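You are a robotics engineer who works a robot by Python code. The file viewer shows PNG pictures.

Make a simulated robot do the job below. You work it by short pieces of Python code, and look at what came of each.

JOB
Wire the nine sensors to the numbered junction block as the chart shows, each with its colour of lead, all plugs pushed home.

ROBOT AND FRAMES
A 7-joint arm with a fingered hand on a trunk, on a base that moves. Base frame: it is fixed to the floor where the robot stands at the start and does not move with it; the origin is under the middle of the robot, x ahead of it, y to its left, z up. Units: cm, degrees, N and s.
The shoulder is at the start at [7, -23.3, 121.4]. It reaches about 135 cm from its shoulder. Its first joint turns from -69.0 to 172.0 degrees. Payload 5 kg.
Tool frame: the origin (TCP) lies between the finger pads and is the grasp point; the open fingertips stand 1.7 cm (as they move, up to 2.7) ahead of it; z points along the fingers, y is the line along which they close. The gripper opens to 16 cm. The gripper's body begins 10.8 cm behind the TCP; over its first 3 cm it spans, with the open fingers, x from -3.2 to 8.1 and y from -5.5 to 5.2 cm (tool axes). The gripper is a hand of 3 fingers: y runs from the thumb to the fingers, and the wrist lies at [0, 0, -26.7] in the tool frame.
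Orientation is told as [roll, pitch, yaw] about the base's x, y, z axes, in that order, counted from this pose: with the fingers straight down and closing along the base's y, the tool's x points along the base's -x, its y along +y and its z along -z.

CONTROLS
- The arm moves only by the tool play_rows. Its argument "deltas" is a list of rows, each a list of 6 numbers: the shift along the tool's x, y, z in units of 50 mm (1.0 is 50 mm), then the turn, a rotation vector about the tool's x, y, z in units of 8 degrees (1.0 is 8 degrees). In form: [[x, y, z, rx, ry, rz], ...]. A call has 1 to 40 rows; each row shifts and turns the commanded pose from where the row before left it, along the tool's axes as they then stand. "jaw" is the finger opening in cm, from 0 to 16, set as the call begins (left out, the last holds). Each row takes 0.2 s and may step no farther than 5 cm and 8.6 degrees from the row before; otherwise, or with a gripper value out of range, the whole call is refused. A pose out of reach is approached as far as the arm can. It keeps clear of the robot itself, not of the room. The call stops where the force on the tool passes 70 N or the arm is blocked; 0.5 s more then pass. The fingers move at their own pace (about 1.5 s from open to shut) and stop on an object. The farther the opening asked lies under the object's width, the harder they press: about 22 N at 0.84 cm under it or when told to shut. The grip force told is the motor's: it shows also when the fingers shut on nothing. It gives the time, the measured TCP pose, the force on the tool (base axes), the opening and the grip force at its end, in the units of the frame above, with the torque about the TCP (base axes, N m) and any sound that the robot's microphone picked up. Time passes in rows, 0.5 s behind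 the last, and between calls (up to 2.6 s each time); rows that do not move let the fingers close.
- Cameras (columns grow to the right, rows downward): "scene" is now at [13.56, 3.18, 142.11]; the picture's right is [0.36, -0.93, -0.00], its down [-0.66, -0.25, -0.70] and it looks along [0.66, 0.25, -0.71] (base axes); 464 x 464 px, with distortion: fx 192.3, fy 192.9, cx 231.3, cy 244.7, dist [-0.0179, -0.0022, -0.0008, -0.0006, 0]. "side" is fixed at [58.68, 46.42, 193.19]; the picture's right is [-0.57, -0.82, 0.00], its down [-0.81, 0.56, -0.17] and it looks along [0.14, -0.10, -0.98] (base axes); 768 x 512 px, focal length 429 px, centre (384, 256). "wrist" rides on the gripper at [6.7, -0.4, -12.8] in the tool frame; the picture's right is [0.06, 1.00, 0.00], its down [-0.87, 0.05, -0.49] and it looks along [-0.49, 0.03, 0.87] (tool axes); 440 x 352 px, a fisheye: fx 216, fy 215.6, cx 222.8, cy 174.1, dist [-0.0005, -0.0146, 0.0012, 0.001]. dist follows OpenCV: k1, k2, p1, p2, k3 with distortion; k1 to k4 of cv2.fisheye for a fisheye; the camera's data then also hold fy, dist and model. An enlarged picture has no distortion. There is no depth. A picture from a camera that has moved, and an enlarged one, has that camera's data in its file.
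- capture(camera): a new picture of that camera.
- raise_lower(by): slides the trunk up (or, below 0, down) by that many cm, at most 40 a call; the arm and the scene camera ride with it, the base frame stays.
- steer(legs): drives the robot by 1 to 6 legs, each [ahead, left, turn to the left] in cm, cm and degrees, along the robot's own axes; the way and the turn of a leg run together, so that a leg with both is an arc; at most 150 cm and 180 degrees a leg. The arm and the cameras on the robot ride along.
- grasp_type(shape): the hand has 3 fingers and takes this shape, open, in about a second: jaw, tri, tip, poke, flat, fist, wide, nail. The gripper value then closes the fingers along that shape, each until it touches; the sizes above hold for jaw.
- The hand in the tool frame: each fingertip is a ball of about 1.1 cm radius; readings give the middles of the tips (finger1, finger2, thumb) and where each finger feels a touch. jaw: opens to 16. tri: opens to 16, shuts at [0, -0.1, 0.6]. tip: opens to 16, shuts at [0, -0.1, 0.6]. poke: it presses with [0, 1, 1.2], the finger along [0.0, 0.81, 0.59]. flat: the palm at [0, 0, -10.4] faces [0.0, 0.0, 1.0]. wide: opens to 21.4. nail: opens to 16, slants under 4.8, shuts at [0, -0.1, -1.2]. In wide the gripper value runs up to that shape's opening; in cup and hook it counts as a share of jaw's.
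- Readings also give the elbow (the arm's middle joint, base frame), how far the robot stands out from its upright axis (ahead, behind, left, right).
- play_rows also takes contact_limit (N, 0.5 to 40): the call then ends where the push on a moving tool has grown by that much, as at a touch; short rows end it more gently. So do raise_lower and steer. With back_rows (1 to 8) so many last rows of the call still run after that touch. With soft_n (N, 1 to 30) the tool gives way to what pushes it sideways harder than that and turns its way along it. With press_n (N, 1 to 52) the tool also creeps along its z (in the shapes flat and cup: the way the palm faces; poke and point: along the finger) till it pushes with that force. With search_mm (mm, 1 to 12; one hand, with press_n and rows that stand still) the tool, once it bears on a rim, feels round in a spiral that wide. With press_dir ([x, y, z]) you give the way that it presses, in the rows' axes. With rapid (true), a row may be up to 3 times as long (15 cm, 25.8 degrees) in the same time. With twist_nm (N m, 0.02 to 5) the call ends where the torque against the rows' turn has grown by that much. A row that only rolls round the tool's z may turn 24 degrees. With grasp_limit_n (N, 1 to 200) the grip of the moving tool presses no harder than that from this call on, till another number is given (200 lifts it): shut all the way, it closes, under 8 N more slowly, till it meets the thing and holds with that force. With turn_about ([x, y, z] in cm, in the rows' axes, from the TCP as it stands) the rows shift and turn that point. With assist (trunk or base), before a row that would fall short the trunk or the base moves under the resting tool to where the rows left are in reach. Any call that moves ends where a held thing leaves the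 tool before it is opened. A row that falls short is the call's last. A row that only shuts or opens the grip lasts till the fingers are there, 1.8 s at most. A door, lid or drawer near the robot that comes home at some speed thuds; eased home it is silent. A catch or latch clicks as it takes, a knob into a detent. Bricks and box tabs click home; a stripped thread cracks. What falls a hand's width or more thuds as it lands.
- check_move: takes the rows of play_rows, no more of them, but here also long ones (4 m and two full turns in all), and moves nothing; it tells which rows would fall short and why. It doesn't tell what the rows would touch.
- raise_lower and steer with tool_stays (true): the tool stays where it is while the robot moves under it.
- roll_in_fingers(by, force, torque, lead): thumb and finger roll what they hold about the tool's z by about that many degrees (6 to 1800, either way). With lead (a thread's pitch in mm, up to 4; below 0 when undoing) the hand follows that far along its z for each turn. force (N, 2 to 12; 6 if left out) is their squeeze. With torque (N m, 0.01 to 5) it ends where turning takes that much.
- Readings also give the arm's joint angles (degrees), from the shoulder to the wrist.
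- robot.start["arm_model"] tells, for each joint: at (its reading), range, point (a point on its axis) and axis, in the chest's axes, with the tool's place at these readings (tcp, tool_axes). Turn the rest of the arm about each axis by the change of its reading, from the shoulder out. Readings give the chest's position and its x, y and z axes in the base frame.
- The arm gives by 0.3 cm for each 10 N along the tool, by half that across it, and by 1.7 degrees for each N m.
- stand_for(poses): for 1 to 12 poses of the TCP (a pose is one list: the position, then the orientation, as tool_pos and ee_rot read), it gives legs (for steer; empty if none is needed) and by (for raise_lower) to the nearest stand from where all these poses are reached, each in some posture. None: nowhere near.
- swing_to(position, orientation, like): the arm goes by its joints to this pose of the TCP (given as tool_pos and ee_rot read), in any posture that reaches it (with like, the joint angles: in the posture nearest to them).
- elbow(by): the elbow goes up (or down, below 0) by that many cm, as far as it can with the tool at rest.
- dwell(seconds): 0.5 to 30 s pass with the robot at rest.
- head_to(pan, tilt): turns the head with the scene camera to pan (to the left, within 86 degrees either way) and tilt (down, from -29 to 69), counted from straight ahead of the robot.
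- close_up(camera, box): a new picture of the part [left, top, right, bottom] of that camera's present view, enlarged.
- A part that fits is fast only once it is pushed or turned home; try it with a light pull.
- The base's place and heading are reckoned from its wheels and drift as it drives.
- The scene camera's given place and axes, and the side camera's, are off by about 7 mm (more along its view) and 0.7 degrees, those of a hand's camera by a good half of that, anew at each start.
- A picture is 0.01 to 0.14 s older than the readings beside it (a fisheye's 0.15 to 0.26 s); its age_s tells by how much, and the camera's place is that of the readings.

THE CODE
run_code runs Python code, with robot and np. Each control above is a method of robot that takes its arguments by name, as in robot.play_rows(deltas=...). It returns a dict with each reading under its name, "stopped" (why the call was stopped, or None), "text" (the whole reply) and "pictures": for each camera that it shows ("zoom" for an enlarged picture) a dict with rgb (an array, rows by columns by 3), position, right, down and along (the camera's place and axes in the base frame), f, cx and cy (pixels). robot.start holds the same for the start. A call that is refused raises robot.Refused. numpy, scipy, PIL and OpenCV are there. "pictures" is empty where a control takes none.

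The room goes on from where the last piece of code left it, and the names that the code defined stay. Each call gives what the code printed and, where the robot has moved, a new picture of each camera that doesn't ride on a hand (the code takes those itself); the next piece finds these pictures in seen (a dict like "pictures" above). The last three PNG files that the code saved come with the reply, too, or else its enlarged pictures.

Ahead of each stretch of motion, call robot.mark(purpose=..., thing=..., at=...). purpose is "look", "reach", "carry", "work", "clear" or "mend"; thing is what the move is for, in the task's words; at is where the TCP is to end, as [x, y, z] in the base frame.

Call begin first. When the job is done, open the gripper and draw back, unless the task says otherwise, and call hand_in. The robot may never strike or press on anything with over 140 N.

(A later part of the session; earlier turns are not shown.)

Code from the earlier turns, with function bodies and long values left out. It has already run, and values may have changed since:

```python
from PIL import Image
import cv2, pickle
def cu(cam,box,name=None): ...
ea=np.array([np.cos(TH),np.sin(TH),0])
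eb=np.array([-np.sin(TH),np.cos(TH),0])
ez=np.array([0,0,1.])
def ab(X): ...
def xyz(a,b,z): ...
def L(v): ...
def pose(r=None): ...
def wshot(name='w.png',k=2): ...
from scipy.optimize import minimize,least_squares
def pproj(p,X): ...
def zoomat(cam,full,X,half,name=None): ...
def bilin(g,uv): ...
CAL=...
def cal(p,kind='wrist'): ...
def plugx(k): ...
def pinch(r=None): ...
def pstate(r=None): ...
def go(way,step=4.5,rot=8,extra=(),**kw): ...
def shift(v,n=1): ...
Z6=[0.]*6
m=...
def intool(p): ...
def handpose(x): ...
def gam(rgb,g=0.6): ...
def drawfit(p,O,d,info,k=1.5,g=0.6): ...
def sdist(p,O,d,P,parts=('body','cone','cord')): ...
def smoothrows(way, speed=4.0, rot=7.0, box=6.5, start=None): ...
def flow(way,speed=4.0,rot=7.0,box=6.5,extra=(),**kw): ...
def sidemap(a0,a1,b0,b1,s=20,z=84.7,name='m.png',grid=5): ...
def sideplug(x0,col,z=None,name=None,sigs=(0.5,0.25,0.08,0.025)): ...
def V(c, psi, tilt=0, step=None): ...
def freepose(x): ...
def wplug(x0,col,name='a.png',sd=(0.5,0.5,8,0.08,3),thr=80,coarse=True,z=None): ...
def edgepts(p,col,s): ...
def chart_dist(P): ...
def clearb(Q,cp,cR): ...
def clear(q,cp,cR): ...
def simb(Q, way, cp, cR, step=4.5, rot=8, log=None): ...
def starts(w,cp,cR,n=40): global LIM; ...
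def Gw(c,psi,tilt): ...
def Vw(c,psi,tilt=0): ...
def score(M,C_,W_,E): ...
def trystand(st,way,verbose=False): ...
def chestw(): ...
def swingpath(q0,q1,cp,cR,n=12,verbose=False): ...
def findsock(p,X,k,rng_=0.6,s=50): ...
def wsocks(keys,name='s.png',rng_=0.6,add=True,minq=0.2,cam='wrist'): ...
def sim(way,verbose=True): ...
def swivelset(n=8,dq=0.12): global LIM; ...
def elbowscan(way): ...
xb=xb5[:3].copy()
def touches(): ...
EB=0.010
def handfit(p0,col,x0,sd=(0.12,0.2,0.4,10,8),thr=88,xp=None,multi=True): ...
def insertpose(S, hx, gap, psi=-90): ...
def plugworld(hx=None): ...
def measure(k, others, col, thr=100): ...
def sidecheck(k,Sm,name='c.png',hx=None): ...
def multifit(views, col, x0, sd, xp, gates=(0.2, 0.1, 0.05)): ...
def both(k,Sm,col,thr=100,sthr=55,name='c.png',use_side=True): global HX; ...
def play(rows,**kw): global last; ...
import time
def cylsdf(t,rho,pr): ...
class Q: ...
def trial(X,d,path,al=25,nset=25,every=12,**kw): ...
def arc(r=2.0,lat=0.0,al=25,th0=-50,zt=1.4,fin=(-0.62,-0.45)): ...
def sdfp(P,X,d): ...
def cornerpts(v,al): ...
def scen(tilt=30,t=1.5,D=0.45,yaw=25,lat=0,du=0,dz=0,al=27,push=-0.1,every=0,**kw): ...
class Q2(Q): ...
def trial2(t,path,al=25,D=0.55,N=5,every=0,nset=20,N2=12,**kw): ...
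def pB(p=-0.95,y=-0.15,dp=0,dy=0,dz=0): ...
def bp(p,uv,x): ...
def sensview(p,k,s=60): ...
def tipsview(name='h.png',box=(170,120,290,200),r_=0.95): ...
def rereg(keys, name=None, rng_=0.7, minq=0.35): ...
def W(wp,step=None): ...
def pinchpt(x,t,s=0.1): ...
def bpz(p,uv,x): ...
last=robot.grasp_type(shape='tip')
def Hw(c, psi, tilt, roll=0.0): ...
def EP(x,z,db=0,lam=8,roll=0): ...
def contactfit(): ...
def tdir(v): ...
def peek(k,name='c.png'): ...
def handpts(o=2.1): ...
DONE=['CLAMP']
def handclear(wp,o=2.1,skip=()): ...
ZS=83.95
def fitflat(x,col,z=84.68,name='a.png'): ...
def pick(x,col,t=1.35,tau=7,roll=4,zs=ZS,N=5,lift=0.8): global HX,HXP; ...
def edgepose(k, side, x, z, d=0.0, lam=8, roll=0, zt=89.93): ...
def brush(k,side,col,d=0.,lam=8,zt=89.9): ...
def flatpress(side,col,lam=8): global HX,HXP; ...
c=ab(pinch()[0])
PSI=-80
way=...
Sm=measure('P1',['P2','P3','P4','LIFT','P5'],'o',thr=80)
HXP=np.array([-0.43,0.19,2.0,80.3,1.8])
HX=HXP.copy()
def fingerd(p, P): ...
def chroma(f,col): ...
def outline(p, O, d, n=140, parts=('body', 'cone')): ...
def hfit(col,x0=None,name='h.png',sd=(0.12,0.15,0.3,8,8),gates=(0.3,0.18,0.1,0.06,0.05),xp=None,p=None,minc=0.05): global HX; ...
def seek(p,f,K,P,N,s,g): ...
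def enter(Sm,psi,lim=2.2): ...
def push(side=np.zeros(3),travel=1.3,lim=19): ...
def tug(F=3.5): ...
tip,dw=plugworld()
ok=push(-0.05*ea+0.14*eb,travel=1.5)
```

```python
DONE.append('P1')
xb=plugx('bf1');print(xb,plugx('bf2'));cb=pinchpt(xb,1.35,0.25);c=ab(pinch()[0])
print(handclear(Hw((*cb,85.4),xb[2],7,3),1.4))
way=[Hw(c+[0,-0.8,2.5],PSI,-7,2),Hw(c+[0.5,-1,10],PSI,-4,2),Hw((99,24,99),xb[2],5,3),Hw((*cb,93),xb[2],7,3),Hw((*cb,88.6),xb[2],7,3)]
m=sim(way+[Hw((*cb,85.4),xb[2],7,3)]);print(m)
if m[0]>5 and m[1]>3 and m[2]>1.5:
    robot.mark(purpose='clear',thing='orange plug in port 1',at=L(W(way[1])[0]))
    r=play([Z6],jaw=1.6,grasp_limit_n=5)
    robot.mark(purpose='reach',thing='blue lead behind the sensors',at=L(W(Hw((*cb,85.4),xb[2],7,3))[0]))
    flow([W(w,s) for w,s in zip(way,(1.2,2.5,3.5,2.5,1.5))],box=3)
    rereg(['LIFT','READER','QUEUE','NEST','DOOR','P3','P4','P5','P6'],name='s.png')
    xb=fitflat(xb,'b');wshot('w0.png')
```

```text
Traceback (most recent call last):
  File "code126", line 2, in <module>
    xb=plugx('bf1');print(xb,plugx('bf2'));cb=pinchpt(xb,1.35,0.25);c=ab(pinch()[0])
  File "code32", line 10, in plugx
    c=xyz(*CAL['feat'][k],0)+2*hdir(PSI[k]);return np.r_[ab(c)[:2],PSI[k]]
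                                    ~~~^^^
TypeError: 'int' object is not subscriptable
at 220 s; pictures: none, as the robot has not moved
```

```python
PSI=dict(bn1=-12,bn2=-11,yf1=85,yf2=84,ym1=-112,ym2=-113,bm1=-83,bm2=-88,od1=125,od2=131,ot1=186,ot2=185,yr1=76,yr2=76,bf1=-85,bf2=-85);PS=-80
xb=plugx('bf1');print(xb,plugx('bf2'));cb=pinchpt(xb,1.35,0.25);c=ab(pinch()[0])
print(handclear(Hw((*cb,85.4),xb[2],7,3),1.4))
way=[Hw(c+[0,-0.8,2.5],PS,-7,2),Hw(c+[0.5,-1,10],PS,-4,2),Hw((99,24,99),xb[2],5,3),Hw((*cb,93),xb[2],7,3),Hw((*cb,88.6),xb[2],7,3)]
m=sim(way+[Hw((*cb,85.4),xb[2],7,3)]);print(m)
if m[0]>5 and m[1]>3 and m[2]>1.5:
    robot.mark(purpose='clear',thing='orange plug in port 1',at=L(W(way[1])[0]))
    r=play([Z6],jaw=1.5,grasp_limit_n=5)
    robot.mark(purpose='reach',thing='blue lead behind the sensors',at=L(W(Hw((*cb,85.4),xb[2],7,3))[0]))
    flow([W(w,s) for w,s in zip(way,(1.2,2.5,3.5,2.5,1.5))],box=3)
    rereg(['LIFT','READER','QUEUE','NEST','DOOR','P3','P4','P5','P6'],name='s.png')
    xb=fitflat(xb,'b');wshot('w0.png')
```

```text
[100.5  20.7 -85. ] [ 97.14  20.41 -85.  ]
sens 0.8 block 9.8 wall 3.8 table 0.4 plug 7.2 CLAMP
    [83. 31. 92.] [  81.   68. -111.  116.  -58.  -12.  -54.] m 26 chart 6.5 wall 19.1
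    [ 84.  31. 100.] [  87.   69. -109.  120.  -68.  -10.  -48.] m 16 chart 6.6 wall 19.2
    [ 99.  23. 100.] [  90.   65. -110.  100.  -74.   -7.  -58.] m 10 chart 10.5 wall 5.5
    [101.  21.  94.] [  85.   63. -112.   94.  -70.   -9.  -61.] m 12 chart 22.7 wall 3.8
    [101.  21.  89.] [  82.   62. -113.   91.  -66.   -9.  -62.] m 18 chart 23.4 wall 3.7
    [101.  21.  86.] [  80.   60. -113.   89.  -63.   -9.  -62.] m 21 chart 23.1 wall 3.7
(9.925518856554831, 6.54026610964522, 3.663079487723664, 0.004597351148938363)
rows 19
t 226.5 stopped: None
  tool_pos [82.89, 60.8, 89.49] | ee_rot [2.6, 6.6, 144.3] | ft_force [0.4, -0.1, -0.1] | torque [0.02, 0.0, 0.0] | opening 1.42 | grip_force 0.0 | fingertips [[1.5, 1.82, 0.57], [-1.46, 1.81, 0.72], [0.05, -1.93, 0.55]] | joint angles [83.0, 62.2, -113.1, 92.2, -66.1, -9.2, -61.5] | elbow [73.67, 27.84, 146.98]
  * joints allow a turn about the tool's z of [240.0, -110.0]
   pinch ab [100.68  21.93  88.88] psi -84.9 tilt 7.1 roll -3.1 elbow ab [ 79.  -5. 147.] chart 23.1 wall 4.0
   LIFT off [-0.38 -0.75] q 0.01
   READER off [ 0.34 -0.75] q 0.08
   QUEUE off [0.17 0.25] q 0.60
   NEST off [0.18 0.43] q 0.51
   DOOR off [0.17 0.62] q 0.54
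   P3 off [ 0.75 -0.44] q 0.01
   P4 off [ 0.75 -0.31] q 0.04
   P5 off [0.3  0.25] q 0.71
   P6 off [0.29 0.34] q 0.76
rereg [ 0.24 -0.11  0.   -0.36] px 0.5 T [-0.15  1.05  0.05]
wrist fit [100.64  20.27 -84.83  84.68   0.25] n 209 rms 0.009 sd [0.01 0.01 0.17 0.   0.4 ]
at 226 s; pictures: scene, side, s.png, a.png, w0.png
```

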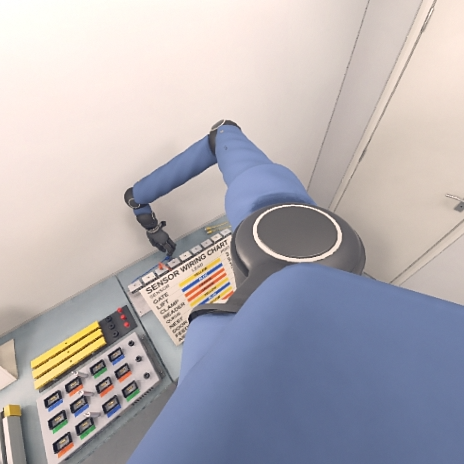

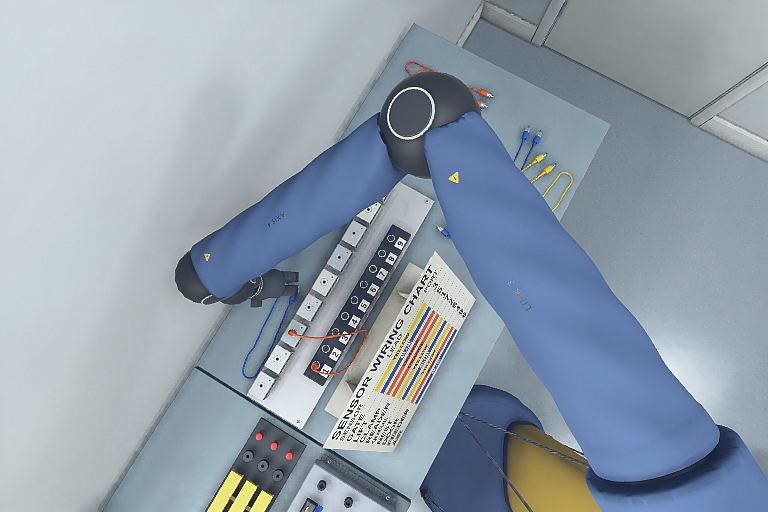

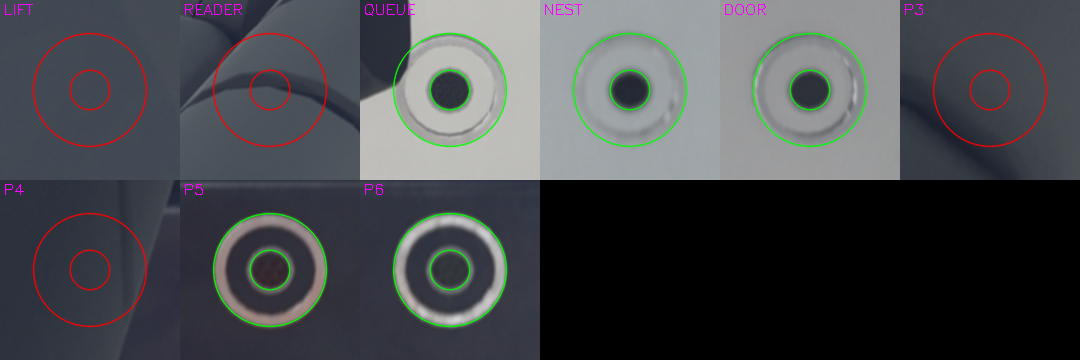

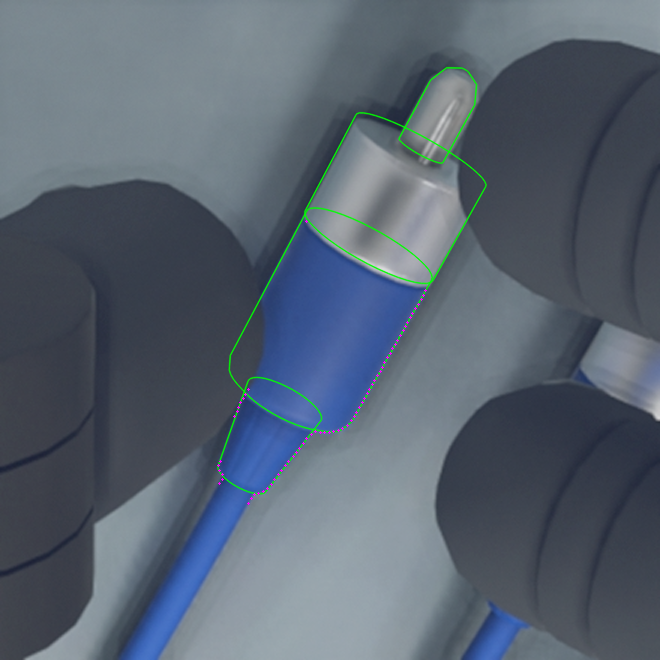

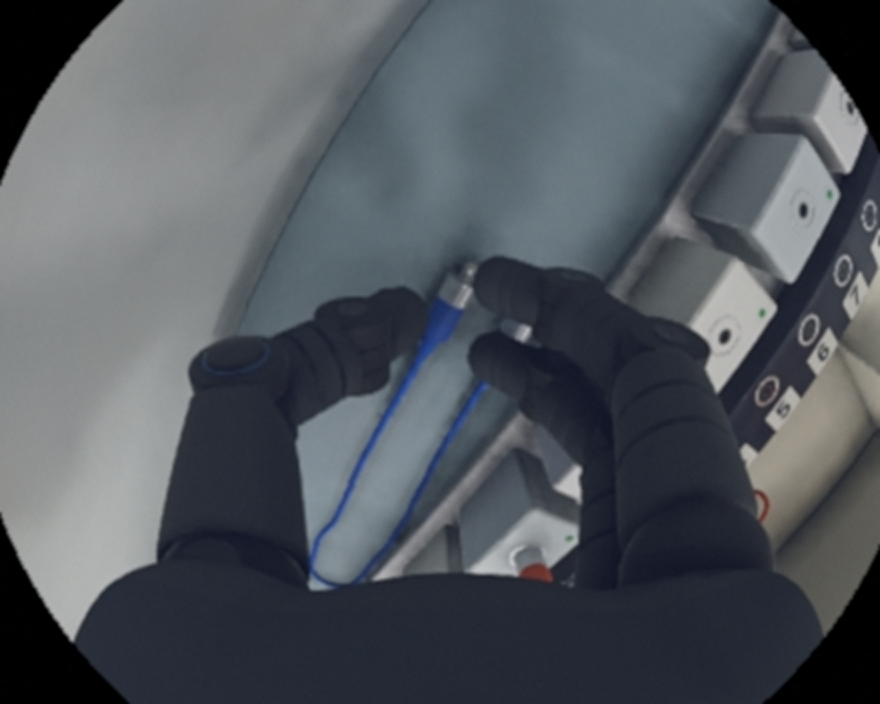

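```python
def pick(x,col,t=1.35,tau=7,roll=4,zs=ZS,N=5,lift=0.8,s=0.08):
    global HXP,HX
    c=pinchpt(x,t,s)
    go([W(Hw((*c,zs+2.6),x[2],tau,roll),1.2),W(Hw((*c,zs+1.0),x[2],tau,roll),0.22)],contact_limit=2.0);touches()
    z=pinch()[0][2]-zs
    if z>1.75 and tau<40: print('TOUCHED HIGH',z);return False
    r=play([Z6],jaw=0,grasp_limit_n=N);print('shut',r['opening'],r['grip_force'],r['fingertips'],r['ft_force'])
    if lift:
        r=play(shift(lift*ez,1));print('lifted',r['opening'],r['grip_force'],r['fingertips'],r['ft_force'],pstate());touches();contactfit()
    HXP=np.array([-0.7 if tau<40 else -0.48,0.2,t,tau+1.,0.]);hfit(col,x0=HXP);return True
pick(xb,'b',t=1.4,roll=3,s=0.25)
```

```text
t 229.3 stopped: stopped in row 9: the force on the tool changed by as much as was asked; the commanded pose now lies on the row's line, as far along as the tool got
  tool_pos [82.71, 60.66, 85.95] | ee_rot [2.6, 6.3, 144.2] | ft_force [0.2, 0.7, -0.3] | torque [0.01, -0.01, -0.01] | opening 1.5 | grip_force 0.1 | fingertips [[1.5, 1.82, 0.57], [-1.48, 1.81, 0.65], [0.05, -1.93, 0.55]] | joint angles [80.1, 61.1, -113.2, 90.0, -63.4, -9.8, -62.4] | elbow [73.63, 28.85, 144.87]
  * joints allow a turn about the tool's z of [240.0, -110.0]
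  * stopped in row 9 the force on the tool changed by as much as was asked; the commanded pose now lies on the row's line, as far along as the tool got
   pinch ab [100.63  21.68  85.34] psi -85.0 tilt 6.8 roll -3.0 elbow ab [ 79.  -4. 145.] chart 23.1 wall 3.8
   touch [] tips [array([100.04,  18.81,  85.63]), array([98.6 , 21.39, 85.22]), array([102.61,  21.88,  85.32])]
shut 0.45 5.1 [[1.5, 1.17, 0.53], [-1.57, 1.28, 0.67], [-0.04, -1.42, 0.48]] [0.5, -0.8, 3.2]
lifted 0.41 4.5 [[1.5, 1.17, 0.53], [-1.57, 1.28, 0.67], [-0.04, -1.42, 0.48]] [-0.3, 0.2, -0.2] pinch ab [100.75  21.8   86.14] psi -84.9 tilt 7.0 roll -3.1
   touch [array([100.69,  19.62,  85.26]), array([99.95, 21.94, 85.73]), array([101.37,  21.75,  85.68])] tips [array([100.73,  19.25,  86.44]), array([99.14, 21.84, 85.96]), array([102.24,  21.85,  86.21])]
   contacts: r 0.85 1.02 delta 23 centre [-0.88 -0.11  1.23] off [-0.09  0.02  0.66] dir [0.91 0.38 0.13] tipdist 3.11
hfit [-2.15  0.63  1.5  24.05  0.59] tip [0.26 0.91 3.5 ] n 115 front 25 rms 0.020 sd [0.02 0.02 0.02 0.77 0.62]
at 231 s; pictures: scene, side, h.png
```

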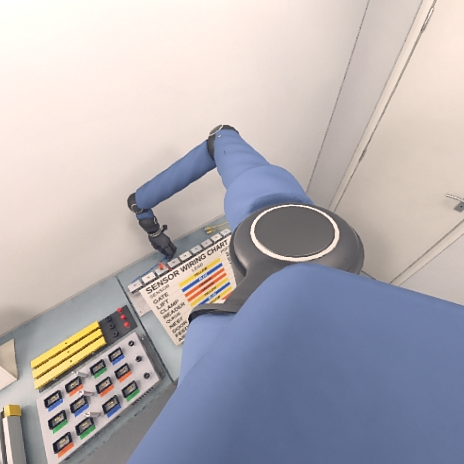

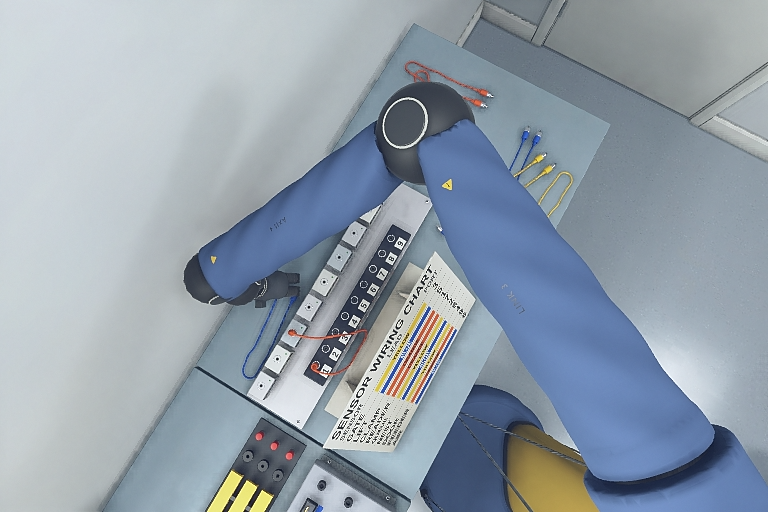

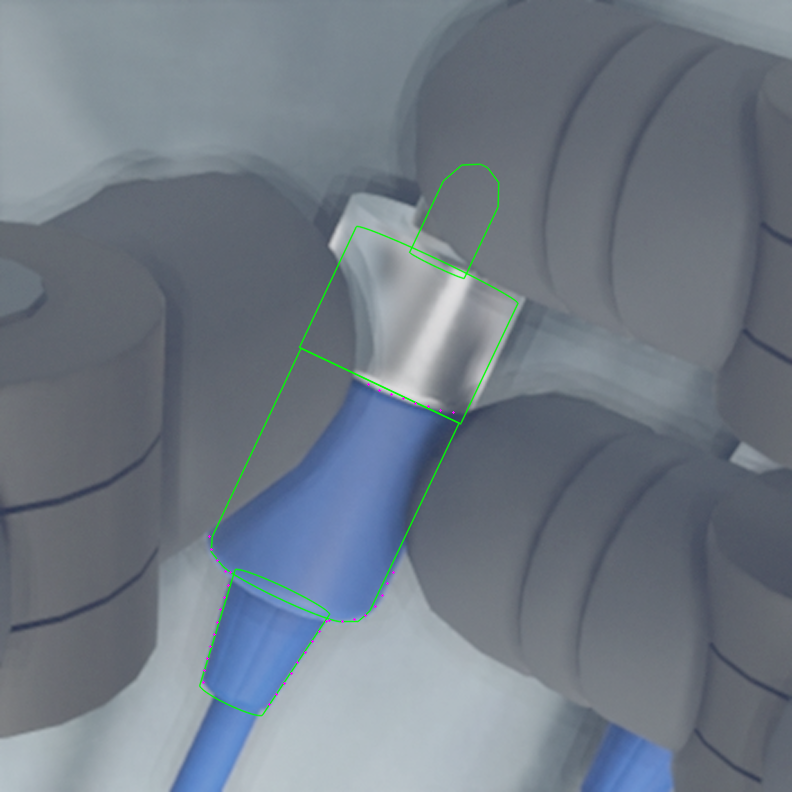

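```python
def hfit(col,x0=None,name='h.png',sd=(0.1,0.12,0.3,8,8),gates=(0.3,0.18,0.1,0.06,0.05),xp=None,p=None,minc=0.05):
    global HX
    p=p or intool(cu('wrist',[188,128,264,204]));x=np.array(HX if x0 is None else x0,float);xp=x.copy() if xp is None else np.array(xp,float);sd=np.array(sd,float)
    f=cv2.GaussianBlur(p['rgb'].astype(np.float32),(0,0),0.7);K=cv2.GaussianBlur(chroma(f,col),(0,0),1.0)
    for g in gates:
        O,d=handpose(x);P0,N,s=outline(p,O,d);P,con,outk=seek(p,f,K,P0,N,s,g);use=(con>minc)&(fingerd(p,P)>0.03)&(fingerd(p,P0)>0.0)&(np.linalg.norm(P-P0,axis=1)<(g+0.02)*s)
        def raw(y):
            O,d=handpose(y);return sdist(p,O,d,P[use],('body','cone')).min(0)/s-EB-y[5]
        def res(y):
            e=raw(y)/0.03;return np.r_[e/(1+(e/(g/0.04))**2)**0.3,(y[:5]-xp)/sd,y[5]/0.008]
        r_=least_squares(res,np.r_[x,0],x_scale=np.r_[sd,0.01]);x=r_.x[:5]
    HX=x;O,d=handpose(x);front=((P[use]-pproj(p,O+2.0*d))@(pproj(p,O)-pproj(p,O+3*d))>0).sum()
    print('hfit',x,'tip',O-0.9*d,'n',int(use.sum()),'front',int(front),'rms %.3f bias %.3f'%(np.sqrt((raw(r_.x)**2).mean()),r_.x[5]),'sd',np.sqrt(np.diag(np.linalg.pinv(r_.jac.T@r_.jac)))[:5])
    if name: Image.fromarray(drawfit(p,O,d,dict(P=P[use],eq=use[use]),k=1.8,g=0.55)).save(name)
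    return x
hfit('b',x0=HXP)
way=[Hw((100.6,23,90),-80,6,3),Hw((99,31,92.6),-45,0,2),edgepose('LIFT',0,1.6,2.3)]
m=sim(way+[edgepose('LIFT',0,1.1,-0.35)]);print(m,handclear(edgepose('LIFT',0,1.1,-0.35),0.5),'|',handclear(way[1],0.5))
robot.mark(purpose='carry',thing='blue plug to the edge of LIFT, to swing it upright',at=L(W(way[-1])[0]))
flow([W(w,s) for w,s in zip(way,(2.0,2.5,1.8))],rot=8,box=2.5)
contactfit();rereg(['GATE','LIFT','READER','P2','P3','P4'],name='s.png');print(pstate());wshot('w0.png')
```

```text
hfit [-0.72  0.22  1.48  8.3  -4.12] tip [1.31 0.82 1.58] n 79 front 0 rms 0.003 bias -0.002 sd [0.09 0.03 0.04 2.07 0.68]
    [101.  22.  91.] [  83.   62. -112.   93.  -66.   -9.  -66.] m 18 chart 23.3 wall 3.9
    [100.  31.  93.] [  87.   59. -113.   95.  -65.   -4.  -96.] m 18 chart 22.6 wall 4.2
    [96. 37. 93.] [  89.   51. -118.   94.  -67.    4. -135.] m 17 chart 20.6 wall 4.8
    [95. 37. 90.] [  87.   50. -118.   93.  -65.    3. -135.] m 19 chart 20.5 wall 5.7
(17.190887995547428, 20.483175348519016, 3.937601186636158, 0.0032654284224619802) sens -0.0 block 8.9 wall 6.9 table 4.2 plug 3.5 CLAMP | sens 4.3 block 13.1 wall 3.4 table 7.6 plug 4.4 CLAMP
rows 15
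t 233.3 stopped: stopped in row 10: the held thing left the tool; the commanded pose is now the measured one
  tool_pos [76.48, 69.19, 93.0] | ee_rot [0.6, -1.4, -169.6] | ft_force [0.0, -0.1, -0.1] | torque [0.0, 0.0, -0.01] | opening 0.03 | grip_force 4.5 | fingertips [[1.51, 0.76, 0.62], [-1.46, 0.75, 0.6], [-0.03, -0.95, 0.41]] | joint angles [85.9, 58.8, -112.4, 96.1, -65.4, -4.0, -101.2] | elbow [74.09, 31.68, 148.25]
  * joints allow a turn about the tool's z of [280.0, -70.0]
  * stopped in row 10 the held thing left the tool; the commanded pose is now the measured one
   pinch ab [98.15 31.7  92.49] psi -39.1 tilt -1.0 roll -1.6 elbow ab [ 81.  -2. 148.] chart 21.8 wall 5.3
no two contacts None
   GATE off [ 0.46 -0.33] q 0.01
   LIFT off [ 0.18 -0.24] q 0.62
   READER off [0.75 0.75] q 0.07
   P2 off [ 0.12 -0.03] q 0.47
   P3 off [-0.01  0.23] q 0.06
   P4 off [-0.47 -0.61] q 0.01
rereg [ 0.11  0.13  0.55 -0.1 ] px 2.6 T [-0.04  1.18  0.6 ]
pinch ab [98.1  31.94 92.49] psi -38.5 tilt -1.0 roll -1.6
at 233 s; pictures: scene, side, h.png, s.png, w0.png
```

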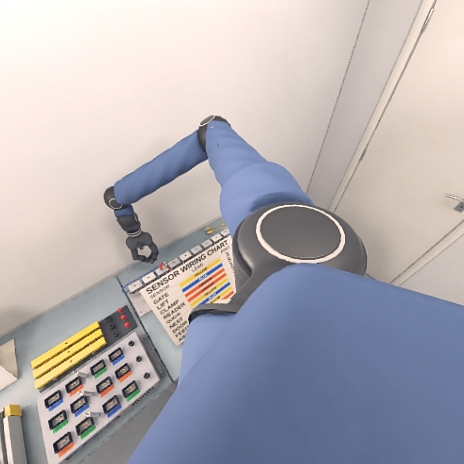

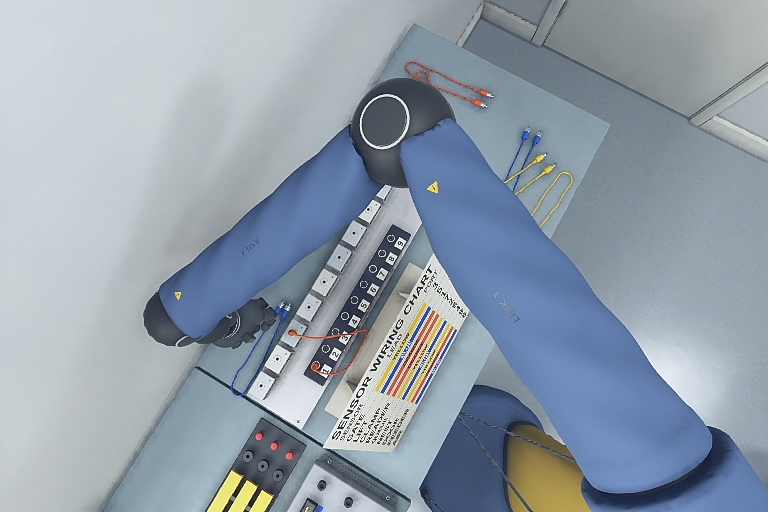

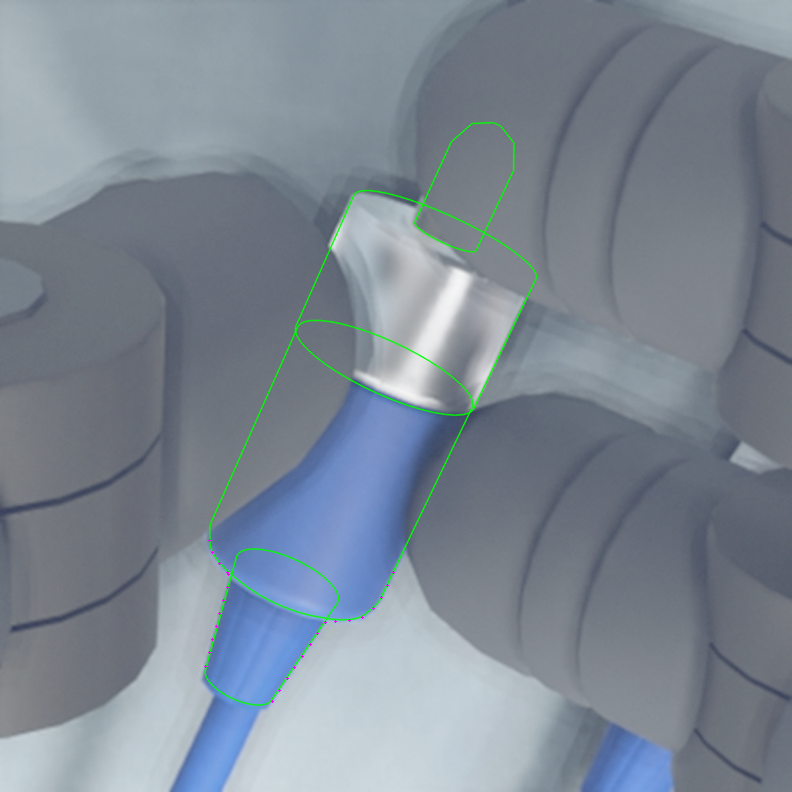

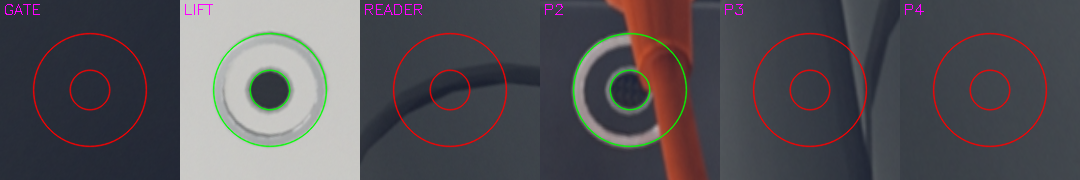

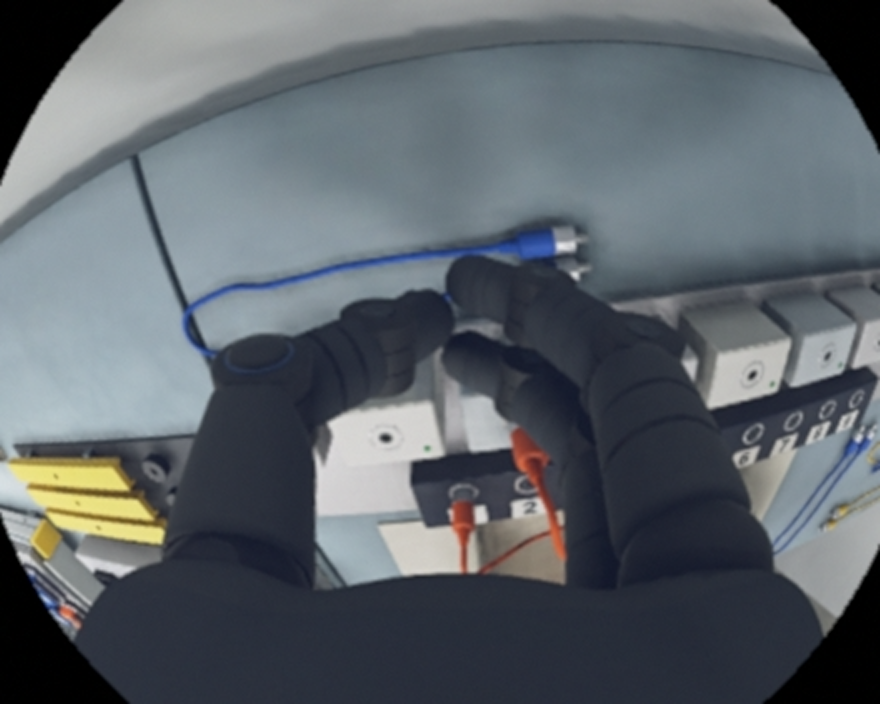

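```python
CAL['T'][2]=np.array([-0.15,1.15,0.1])
sidemap(70,112,0,90,14,84.5,'s0.png')
w=cal(robot.capture(camera='wrist')['pictures']['wrist'])
z=zoomat('wrist',w,xyz(98.5,28,84.5),60,'a.png')
b1=sideplug([99.3,25.3,-85],'b');b2=sideplug([97.4,25.3,-85],'b',name='b.png')
```

```text
side fit [  94.54   26.97 -180.08] 175.6
side fit [99.88 26.93 -1.98] 183.1
at 233 s; pictures: s0.png, a.png, b.png
```

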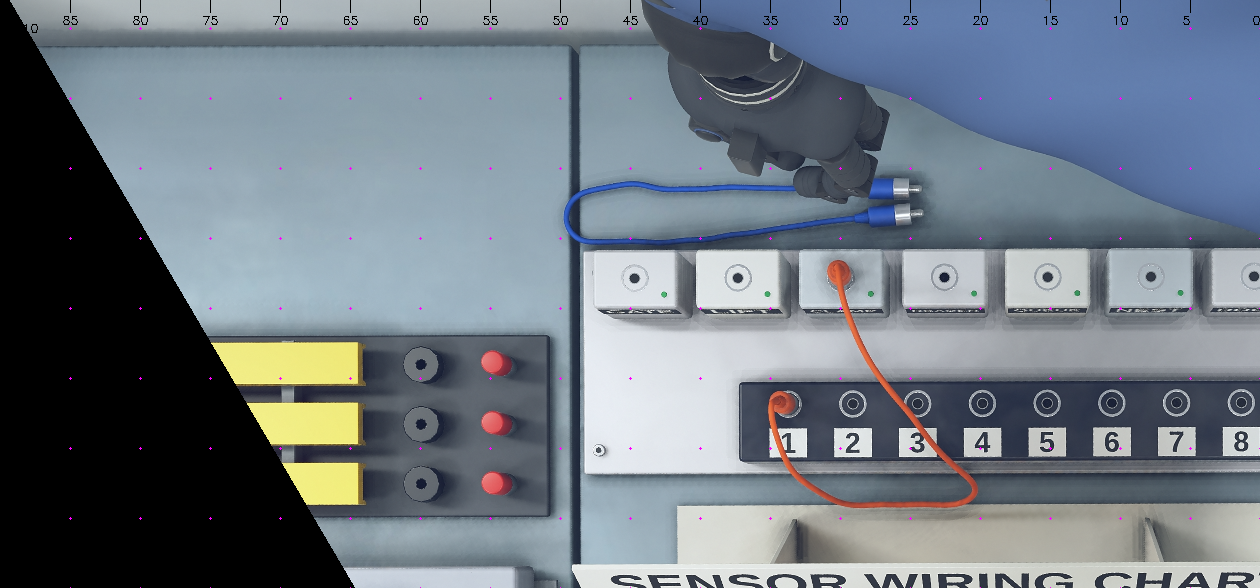

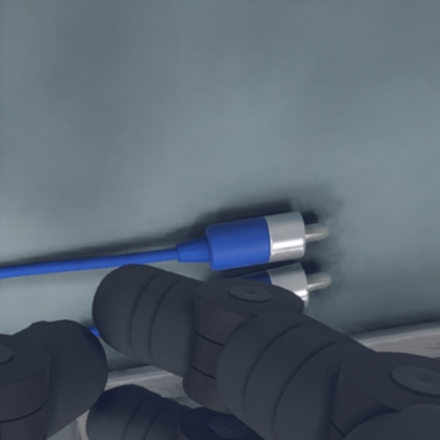

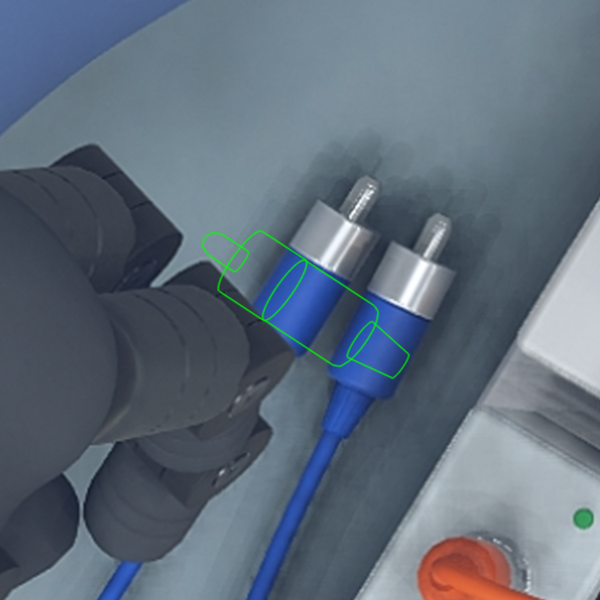

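```python
rereg(['LIFT','P2'],name=None,minq=0.4) if False else None
b1=fitflat([98.5,25.1,-91],'b')
way=[Hw((99.2,28.5,91.5),-65,3,0),Hw((99.7,26.5,88.3),-88,5,0),Hw((99.7,26.5,86.8),-88,5,0),Hw((100.7,26.5,85.65),-87,5,1),Hw((102.7,26.7,85.6),-83,5,3)]
print(sim(way))
for w_ in way: print(handclear(w_,2.1))
```

```text
wrist fit [ 98.37  24.76 -91.74  84.68  -0.01] n 210 rms 0.008 sd [0.01 0.   0.15 0.   0.26]
    [100.  28.  92.] [  84.   59. -111.   94.  -68.   -6.  -77.] m 16 chart 22.3 wall 4.0
    [100.  26.  89.] [  80.   59. -110.   90.  -68.   -6.  -57.] m 16 chart 23.1 wall 2.9
    [100.  26.  87.] [  79.   58. -110.   89.  -67.   -6.  -58.] m 17 chart 23.8 wall 2.9
    [101.  26.  86.] [  79.   57. -110.   87.  -65.   -7.  -59.] m 19 chart 23.8 wall 2.5
    [103.  26.  86.] [  79.   57. -111.   86.  -63.   -8.  -64.] m 21 chart 24.2 wall 1.8
(15.883566954710275, 22.271293631142726, 1.785668978929479, 0.0017443969767190458)
sens 3.1 block 11.7 wall 4.3 table 6.6 plug 4.0 CLAMP
sens 1.3 block 10.2 wall 4.2 table 3.4 plug 3.4 CLAMP
sens 0.7 block 9.6 wall 4.2 table 1.9 plug 3.2 CLAMP
sens 1.0 block 10.0 wall 3.3 table 0.7 plug 3.9 CLAMP
sens 2.7 block 11.8 wall 1.7 table 0.6 plug 5.5 CLAMP
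at 233 s; pictures: a.png
```

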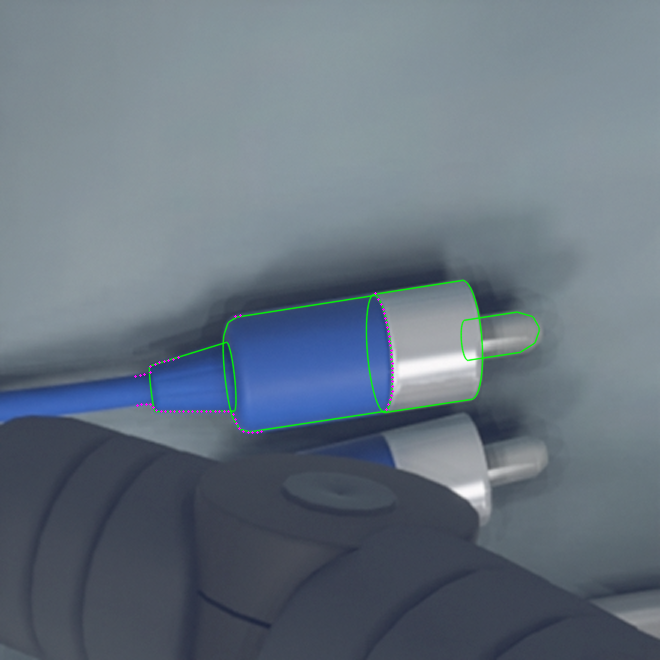

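```python
robot.mark(purpose='mend',thing='blue lead: pick up the plug that slipped',at=L(W(Hw((100.6,26.3,85.4),-88,5,2))[0]))
flow([W(Hw((99.2,28.3,91.5),-65,3,0),2),W(Hw((99.6,26.3,88.6),-89,5,0),1.5)],jaw=2.1,box=2.5)
b1=fitflat(b1,'b');wshot('w0.png');touches()
```

```text
rows 10
t 235.7 stopped: None
  tool_pos [79.78, 64.31, 89.43] | ee_rot [4.8, 3.6, 140.4] | ft_force [-1.0, -0.5, -0.4] | torque [0.01, -0.02, -0.02] | opening 2.09 | grip_force 0.1 | fingertips [[1.58, 2.09, 0.56], [-1.46, 2.08, 0.64], [-0.01, -2.27, 0.47]] | joint angles [80.7, 59.3, -109.3, 90.7, -68.7, -5.8, -56.2] | elbow [73.79, 30.72, 145.41]
  * joints allow a turn about the tool's z of [230.0, -120.0]
   pinch ab [99.56 26.36 88.85] psi -89.0 tilt 5.3 roll 0.2 elbow ab [ 80.  -2. 145.] chart 23.5 wall 3.1
wrist fit [ 98.44  25.14 -91.15  84.68  -0.18] n 198 rms 0.011 sd [0.01 0.01 0.16 0.   0.33]
   touch [] tips [array([98.58, 23.35, 89.15]), array([97.27, 26.08, 88.88]), array([101.83,  26.64,  88.77])]
at 236 s; pictures: scene, side, a.png, w0.png
```

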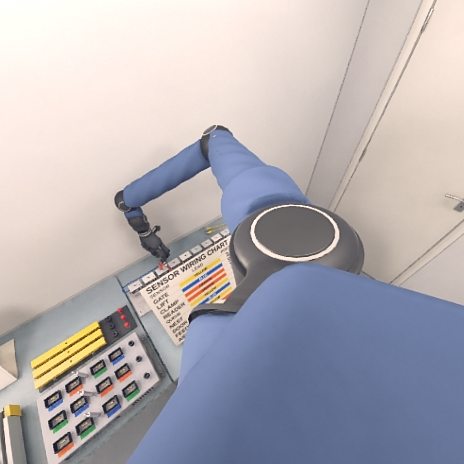

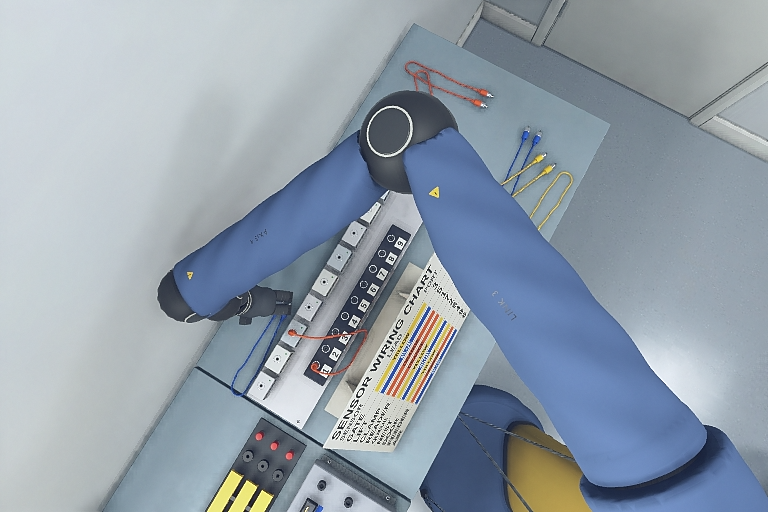

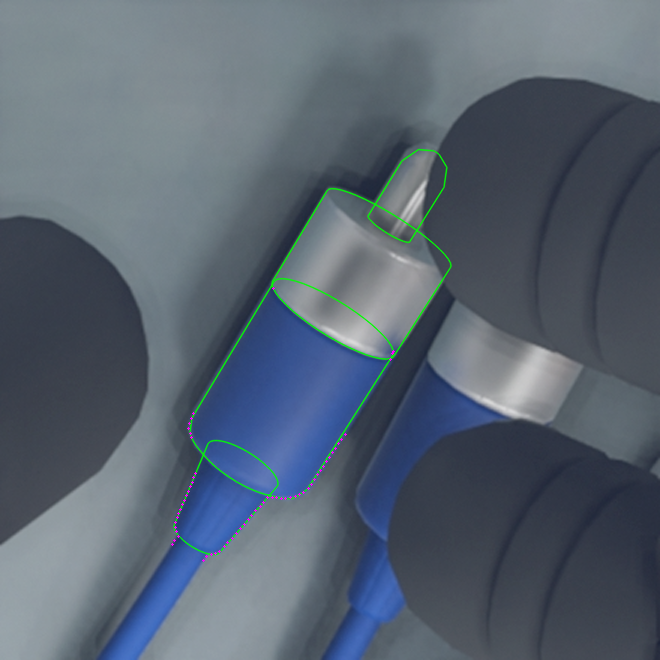

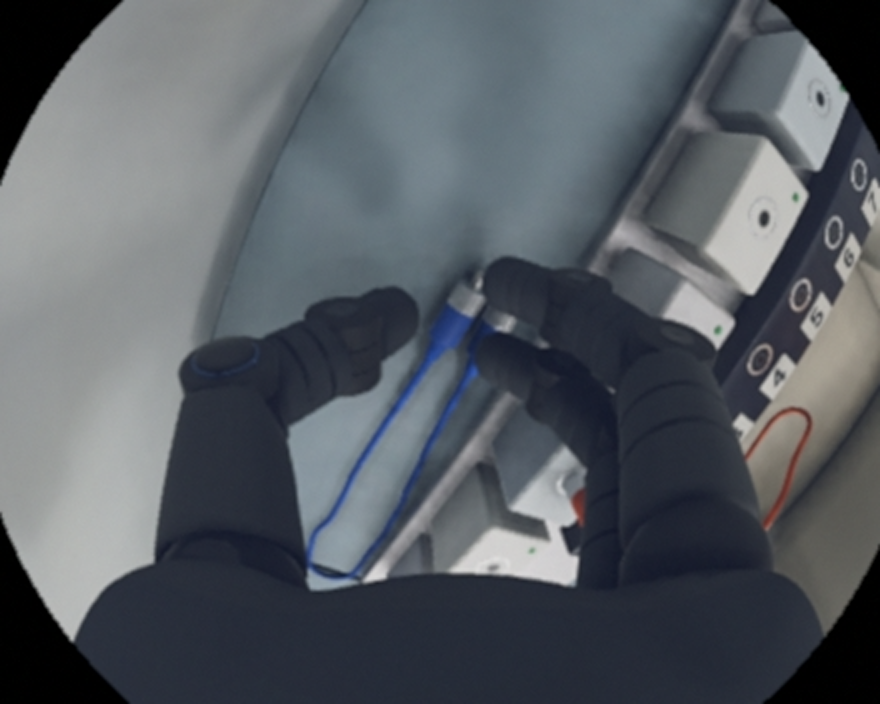

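```python
go([W(Hw((99.58,26.4,86.9),-90,5,0),0.9),W(Hw((100.5,26.4,85.7),-89,5,2),0.3),W(Hw((100.9,26.45,85.6),-88,5,3),0.3)],contact_limit=3.0);touches()
b1=fitflat([100.2,25.15,-87],'b')
```

```text
t 238.2 stopped: stopped in row 9: the force on the tool changed by as much as was asked; the commanded pose now lies on the row's line, as far along as the tool got
  tool_pos [80.31, 64.52, 86.45] | ee_rot [3.1, 4.0, 140.2] | ft_force [0.5, 0.3, 0.3] | torque [-0.03, 0.01, 0.0] | opening 2.15 | grip_force 0.1 | fingertips [[1.58, 2.09, 0.56], [-1.46, 2.08, 0.64], [-0.01, -2.27, 0.47]] | joint angles [79.0, 58.7, -110.5, 89.6, -64.9, -7.5, -56.5] | elbow [73.76, 31.4, 144.4]
  * touch [None, [-1.59, 2.05, 1.33], None]
  * joints allow a turn about the tool's z of [230.0, -120.0]
  * stopped in row 9 the force on the tool changed by as much as was asked; the commanded pose now lies on the row's line, as far along as the tool got
   pinch ab [100.15  26.33  85.87] psi -89.1 tilt 4.9 roll -1.6 elbow ab [ 80.  -2. 144.] chart 23.3 wall 3.5
   touch [None, array([97.82, 26.13, 85.12]), None] tips [array([99.15, 23.32, 86.12]), array([97.86, 26.06, 85.82]), array([102.42,  26.6 ,  85.86])]
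wrist fit [ 99.02  25.13 -85.97  84.68   0.04] n 246 rms 0.011 sd [0.01 0.01 0.21 0.   0.27]
at 238 s; pictures: scene, side, a.png
```

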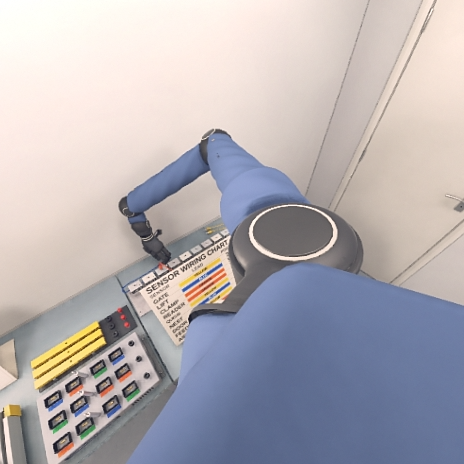

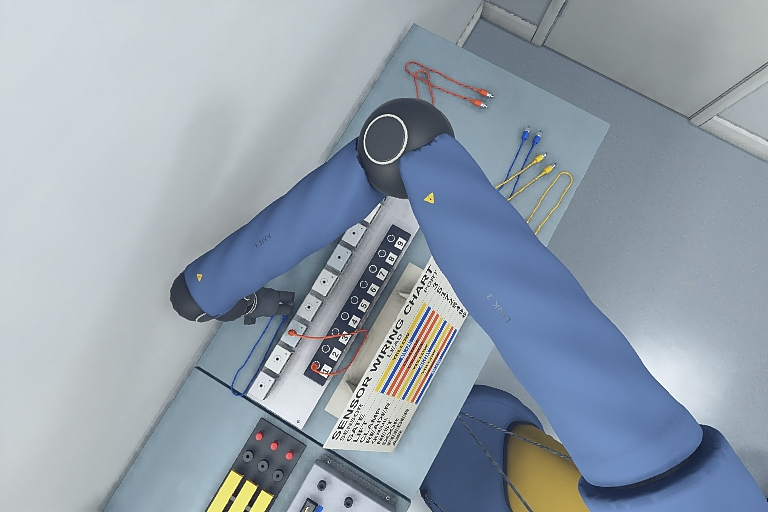

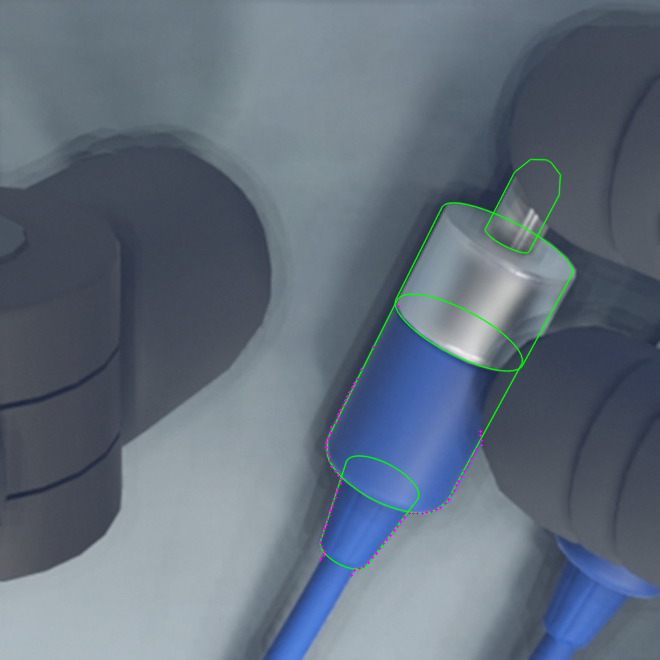

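```python
go([W(Hw((101.3,26.45,85.85),-87,5,2),0.5),W(Hw((101.7,26.5,85.7),-86,5,3),0.3)],contact_limit=4.0);touches()
b1=fitflat([100.4,25.15,-84],'b')
```

```text
t 240.2 stopped: None
  tool_pos [81.5, 65.34, 86.54] | ee_rot [1.5, 4.7, 143.1] | ft_force [-0.5, -0.8, 1.7] | torque [-0.02, 0.03, 0.01] | opening 2.16 | grip_force 0.0 | fingertips [[1.58, 2.09, 0.56], [-1.46, 2.08, 0.64], [-0.01, -2.27, 0.47]] | joint angles [79.2, 58.3, -110.7, 88.6, -63.8, -8.6, -60.1] | elbow [73.58, 31.63, 144.57]
  * touch [None, [-1.28, 1.4, 1.17], None]
  * joints allow a turn about the tool's z of [240.0, -120.0]
   pinch ab [101.55  26.56  85.95] psi -86.1 tilt 4.9 roll -3.3 elbow ab [ 80.  -1. 145.] chart 23.8 wall 3.0
   touch [None, array([99.98, 26.28, 85.31]), None] tips [array([100.71,  23.5 ,  86.17]), array([99.29, 26.17, 85.84]), array([103.81,  26.95,  86.01])]
wrist fit [100.77  25.27 -80.86  84.68   0.08] n 259 rms 0.015 sd [0.01 0.01 0.2  0.   0.3 ]
at 240 s; pictures: scene, side, a.png
```

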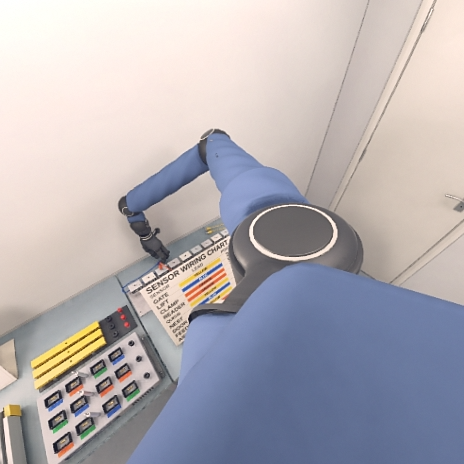

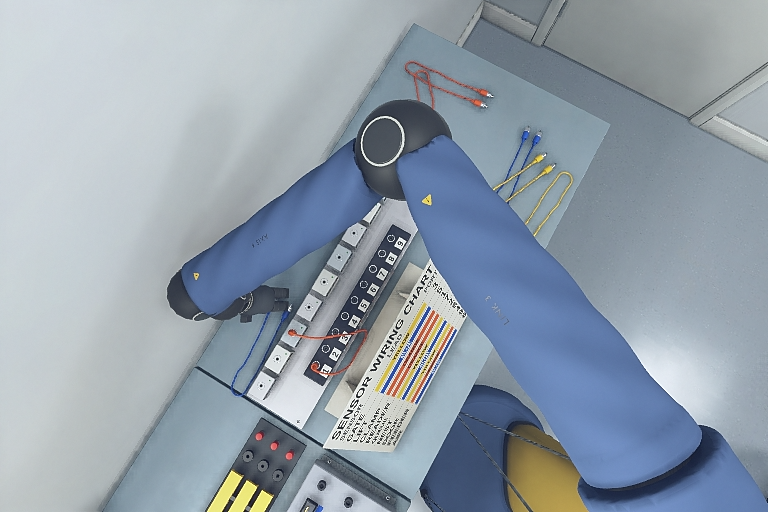

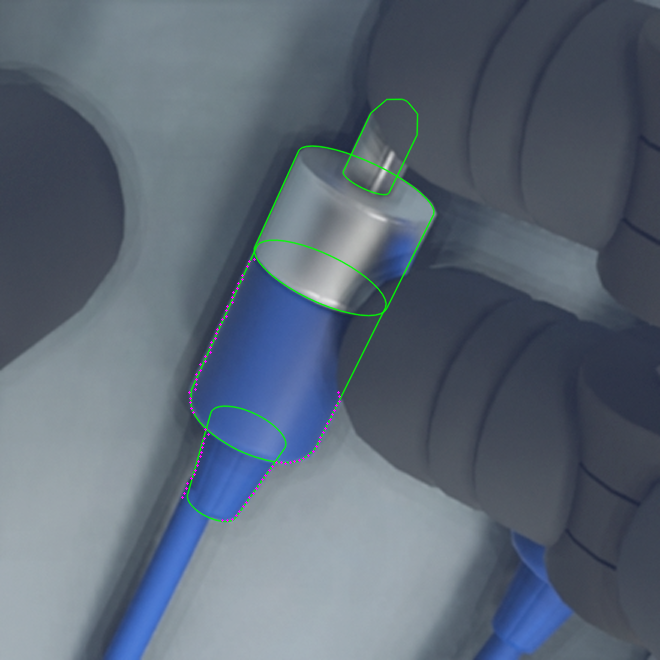

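```python
for psi in (-70,-85,-100):
    print(psi,sim([Hw((102,27,85.5),psi,t_,3) for t_ in (20,45,64)]),handclear(Hw((102,27,85.2),psi,64,3),0.6))
way=[Hw((102,27,85.5),-88,5,3),Hw((102,27,85.3),-88,64,3),Hw((100,30,96),-88,30,0),Hw((91.2,36,93),-88,-20,0)]
t_=time.time();res=[]
for b in (42,60,75,90):
    for hd in (-20,5,30):
        s,q=trystand((14,b,hd),way);res.append((s,b,hd,None if q is None else np.degrees(q).round(0)));print(res[-1])
print(time.time()-t_)
```

```text
[102.  27.  86.] [  81.   50. -116.   88.  -72.  -19.  -65.] m 12 chart 22.0 wall 3.2
    [102.  27.  86.] [  79.   34. -123.   79.  -90.  -26.  -47.] m -6 chart 18.6 wall 5.1
    [102.  27.  86.] [  73.   22. -130.   65. -101.  -26.  -40.] m -17 chart 14.0 wall 7.1
-70 (-17.28412992880397, 14.038278789522913, 3.159818066692438, 0.008903325037095773) sens 0.9 block 9.7 wall 4.3 table 0.1 plug 2.7 CLAMP
    [102.  27.  86.] [  80.   48. -114.   83.  -75.  -14.  -53.] m 9 chart 24.1 wall 2.2
    [102.  27.  86.] [  77.   31. -121.   69.  -93.  -16.  -43.] m -9 chart 21.0 wall 2.2
    [102.  27.  86.] [  71.   18. -129.   50. -103.  -15.  -44.] m -19 chart 15.3 wall 2.6
-85 (-18.71272321738662, 15.274266094631713, 2.152775583608687, 0.012448094071169653) sens 1.8 block 10.6 wall 2.6 table 0.1 plug 3.7 CLAMP
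    [102.  26.  86.] [  79.   47. -112.   79.  -78.   -9.  -41.] m 6 chart 24.3 wall -0.2
    [102.  27.  86.] [  76.   29. -120.   58.  -95.   -6.  -40.] m -11 chart 21.9 wall -2.6
    [102.  27.  86.] [  67.   11. -131.   24. -105.   -4.  -53.] m -21 chart 10.9 wall -3.9
-100 (-20.81584476122624, 10.93481455654753, -3.8562465885556207, 0.02217078540783414) sens 3.0 block 11.7 wall -0.2 table 0.1 plug 5.1 CLAMP
(-38.82825643753473, 42, -20, array([  62.,   -9.,  -61.,   33.,  -82.,  -47., -104.]))
(-31.634693213830477, 42, 5, array([  37.,   11.,  -36.,   67.,   76., -115.,  108.]))
(-7.725732583607901, 42, 30, array([  94.,   54., -137.,   89.,  -50.,    1.,  -52.]))
(-24.45584030425585, 60, -20, array([  61.,    1.,  -53.,   35.,  -82.,  -50., -116.]))
(-7.2062923223058, 60, 5, array([  87.,   36., -126.,   72.,  -56.,    5.,  -71.]))
(9.765290183347956, 60, 30, array([ 89.,  11., 129.,  87.,  46.,   3.,  -5.]))
(-16.299603420446836, 75, -20, array([  66.,    7.,  -60.,   27.,  -76.,  -38., -128.]))
(0.14723537643869572, 75, 5, array([ 93.,   3., 141.,  70.,  35.,  19., -13.]))
(13.255816662454794, 75, 30, array([ 92.,  27., 133.,  81.,  42.,   8., -17.]))
(-14.5506100230644, 90, -20, array([ 51.,   2.,  -3.,  37.,  16., -85., 118.]))
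(4.895837555863725, 90, 5, array([  83.,   48., -126.,   54.,  -54.,   14.,  -97.]))
(5.217842042599647, 90, 30, array([  84.,   82., -129.,   67.,  -50.,   10.,  -96.]))
4.22222638130188
at 240 s; pictures: none, as the robot has not moved
```

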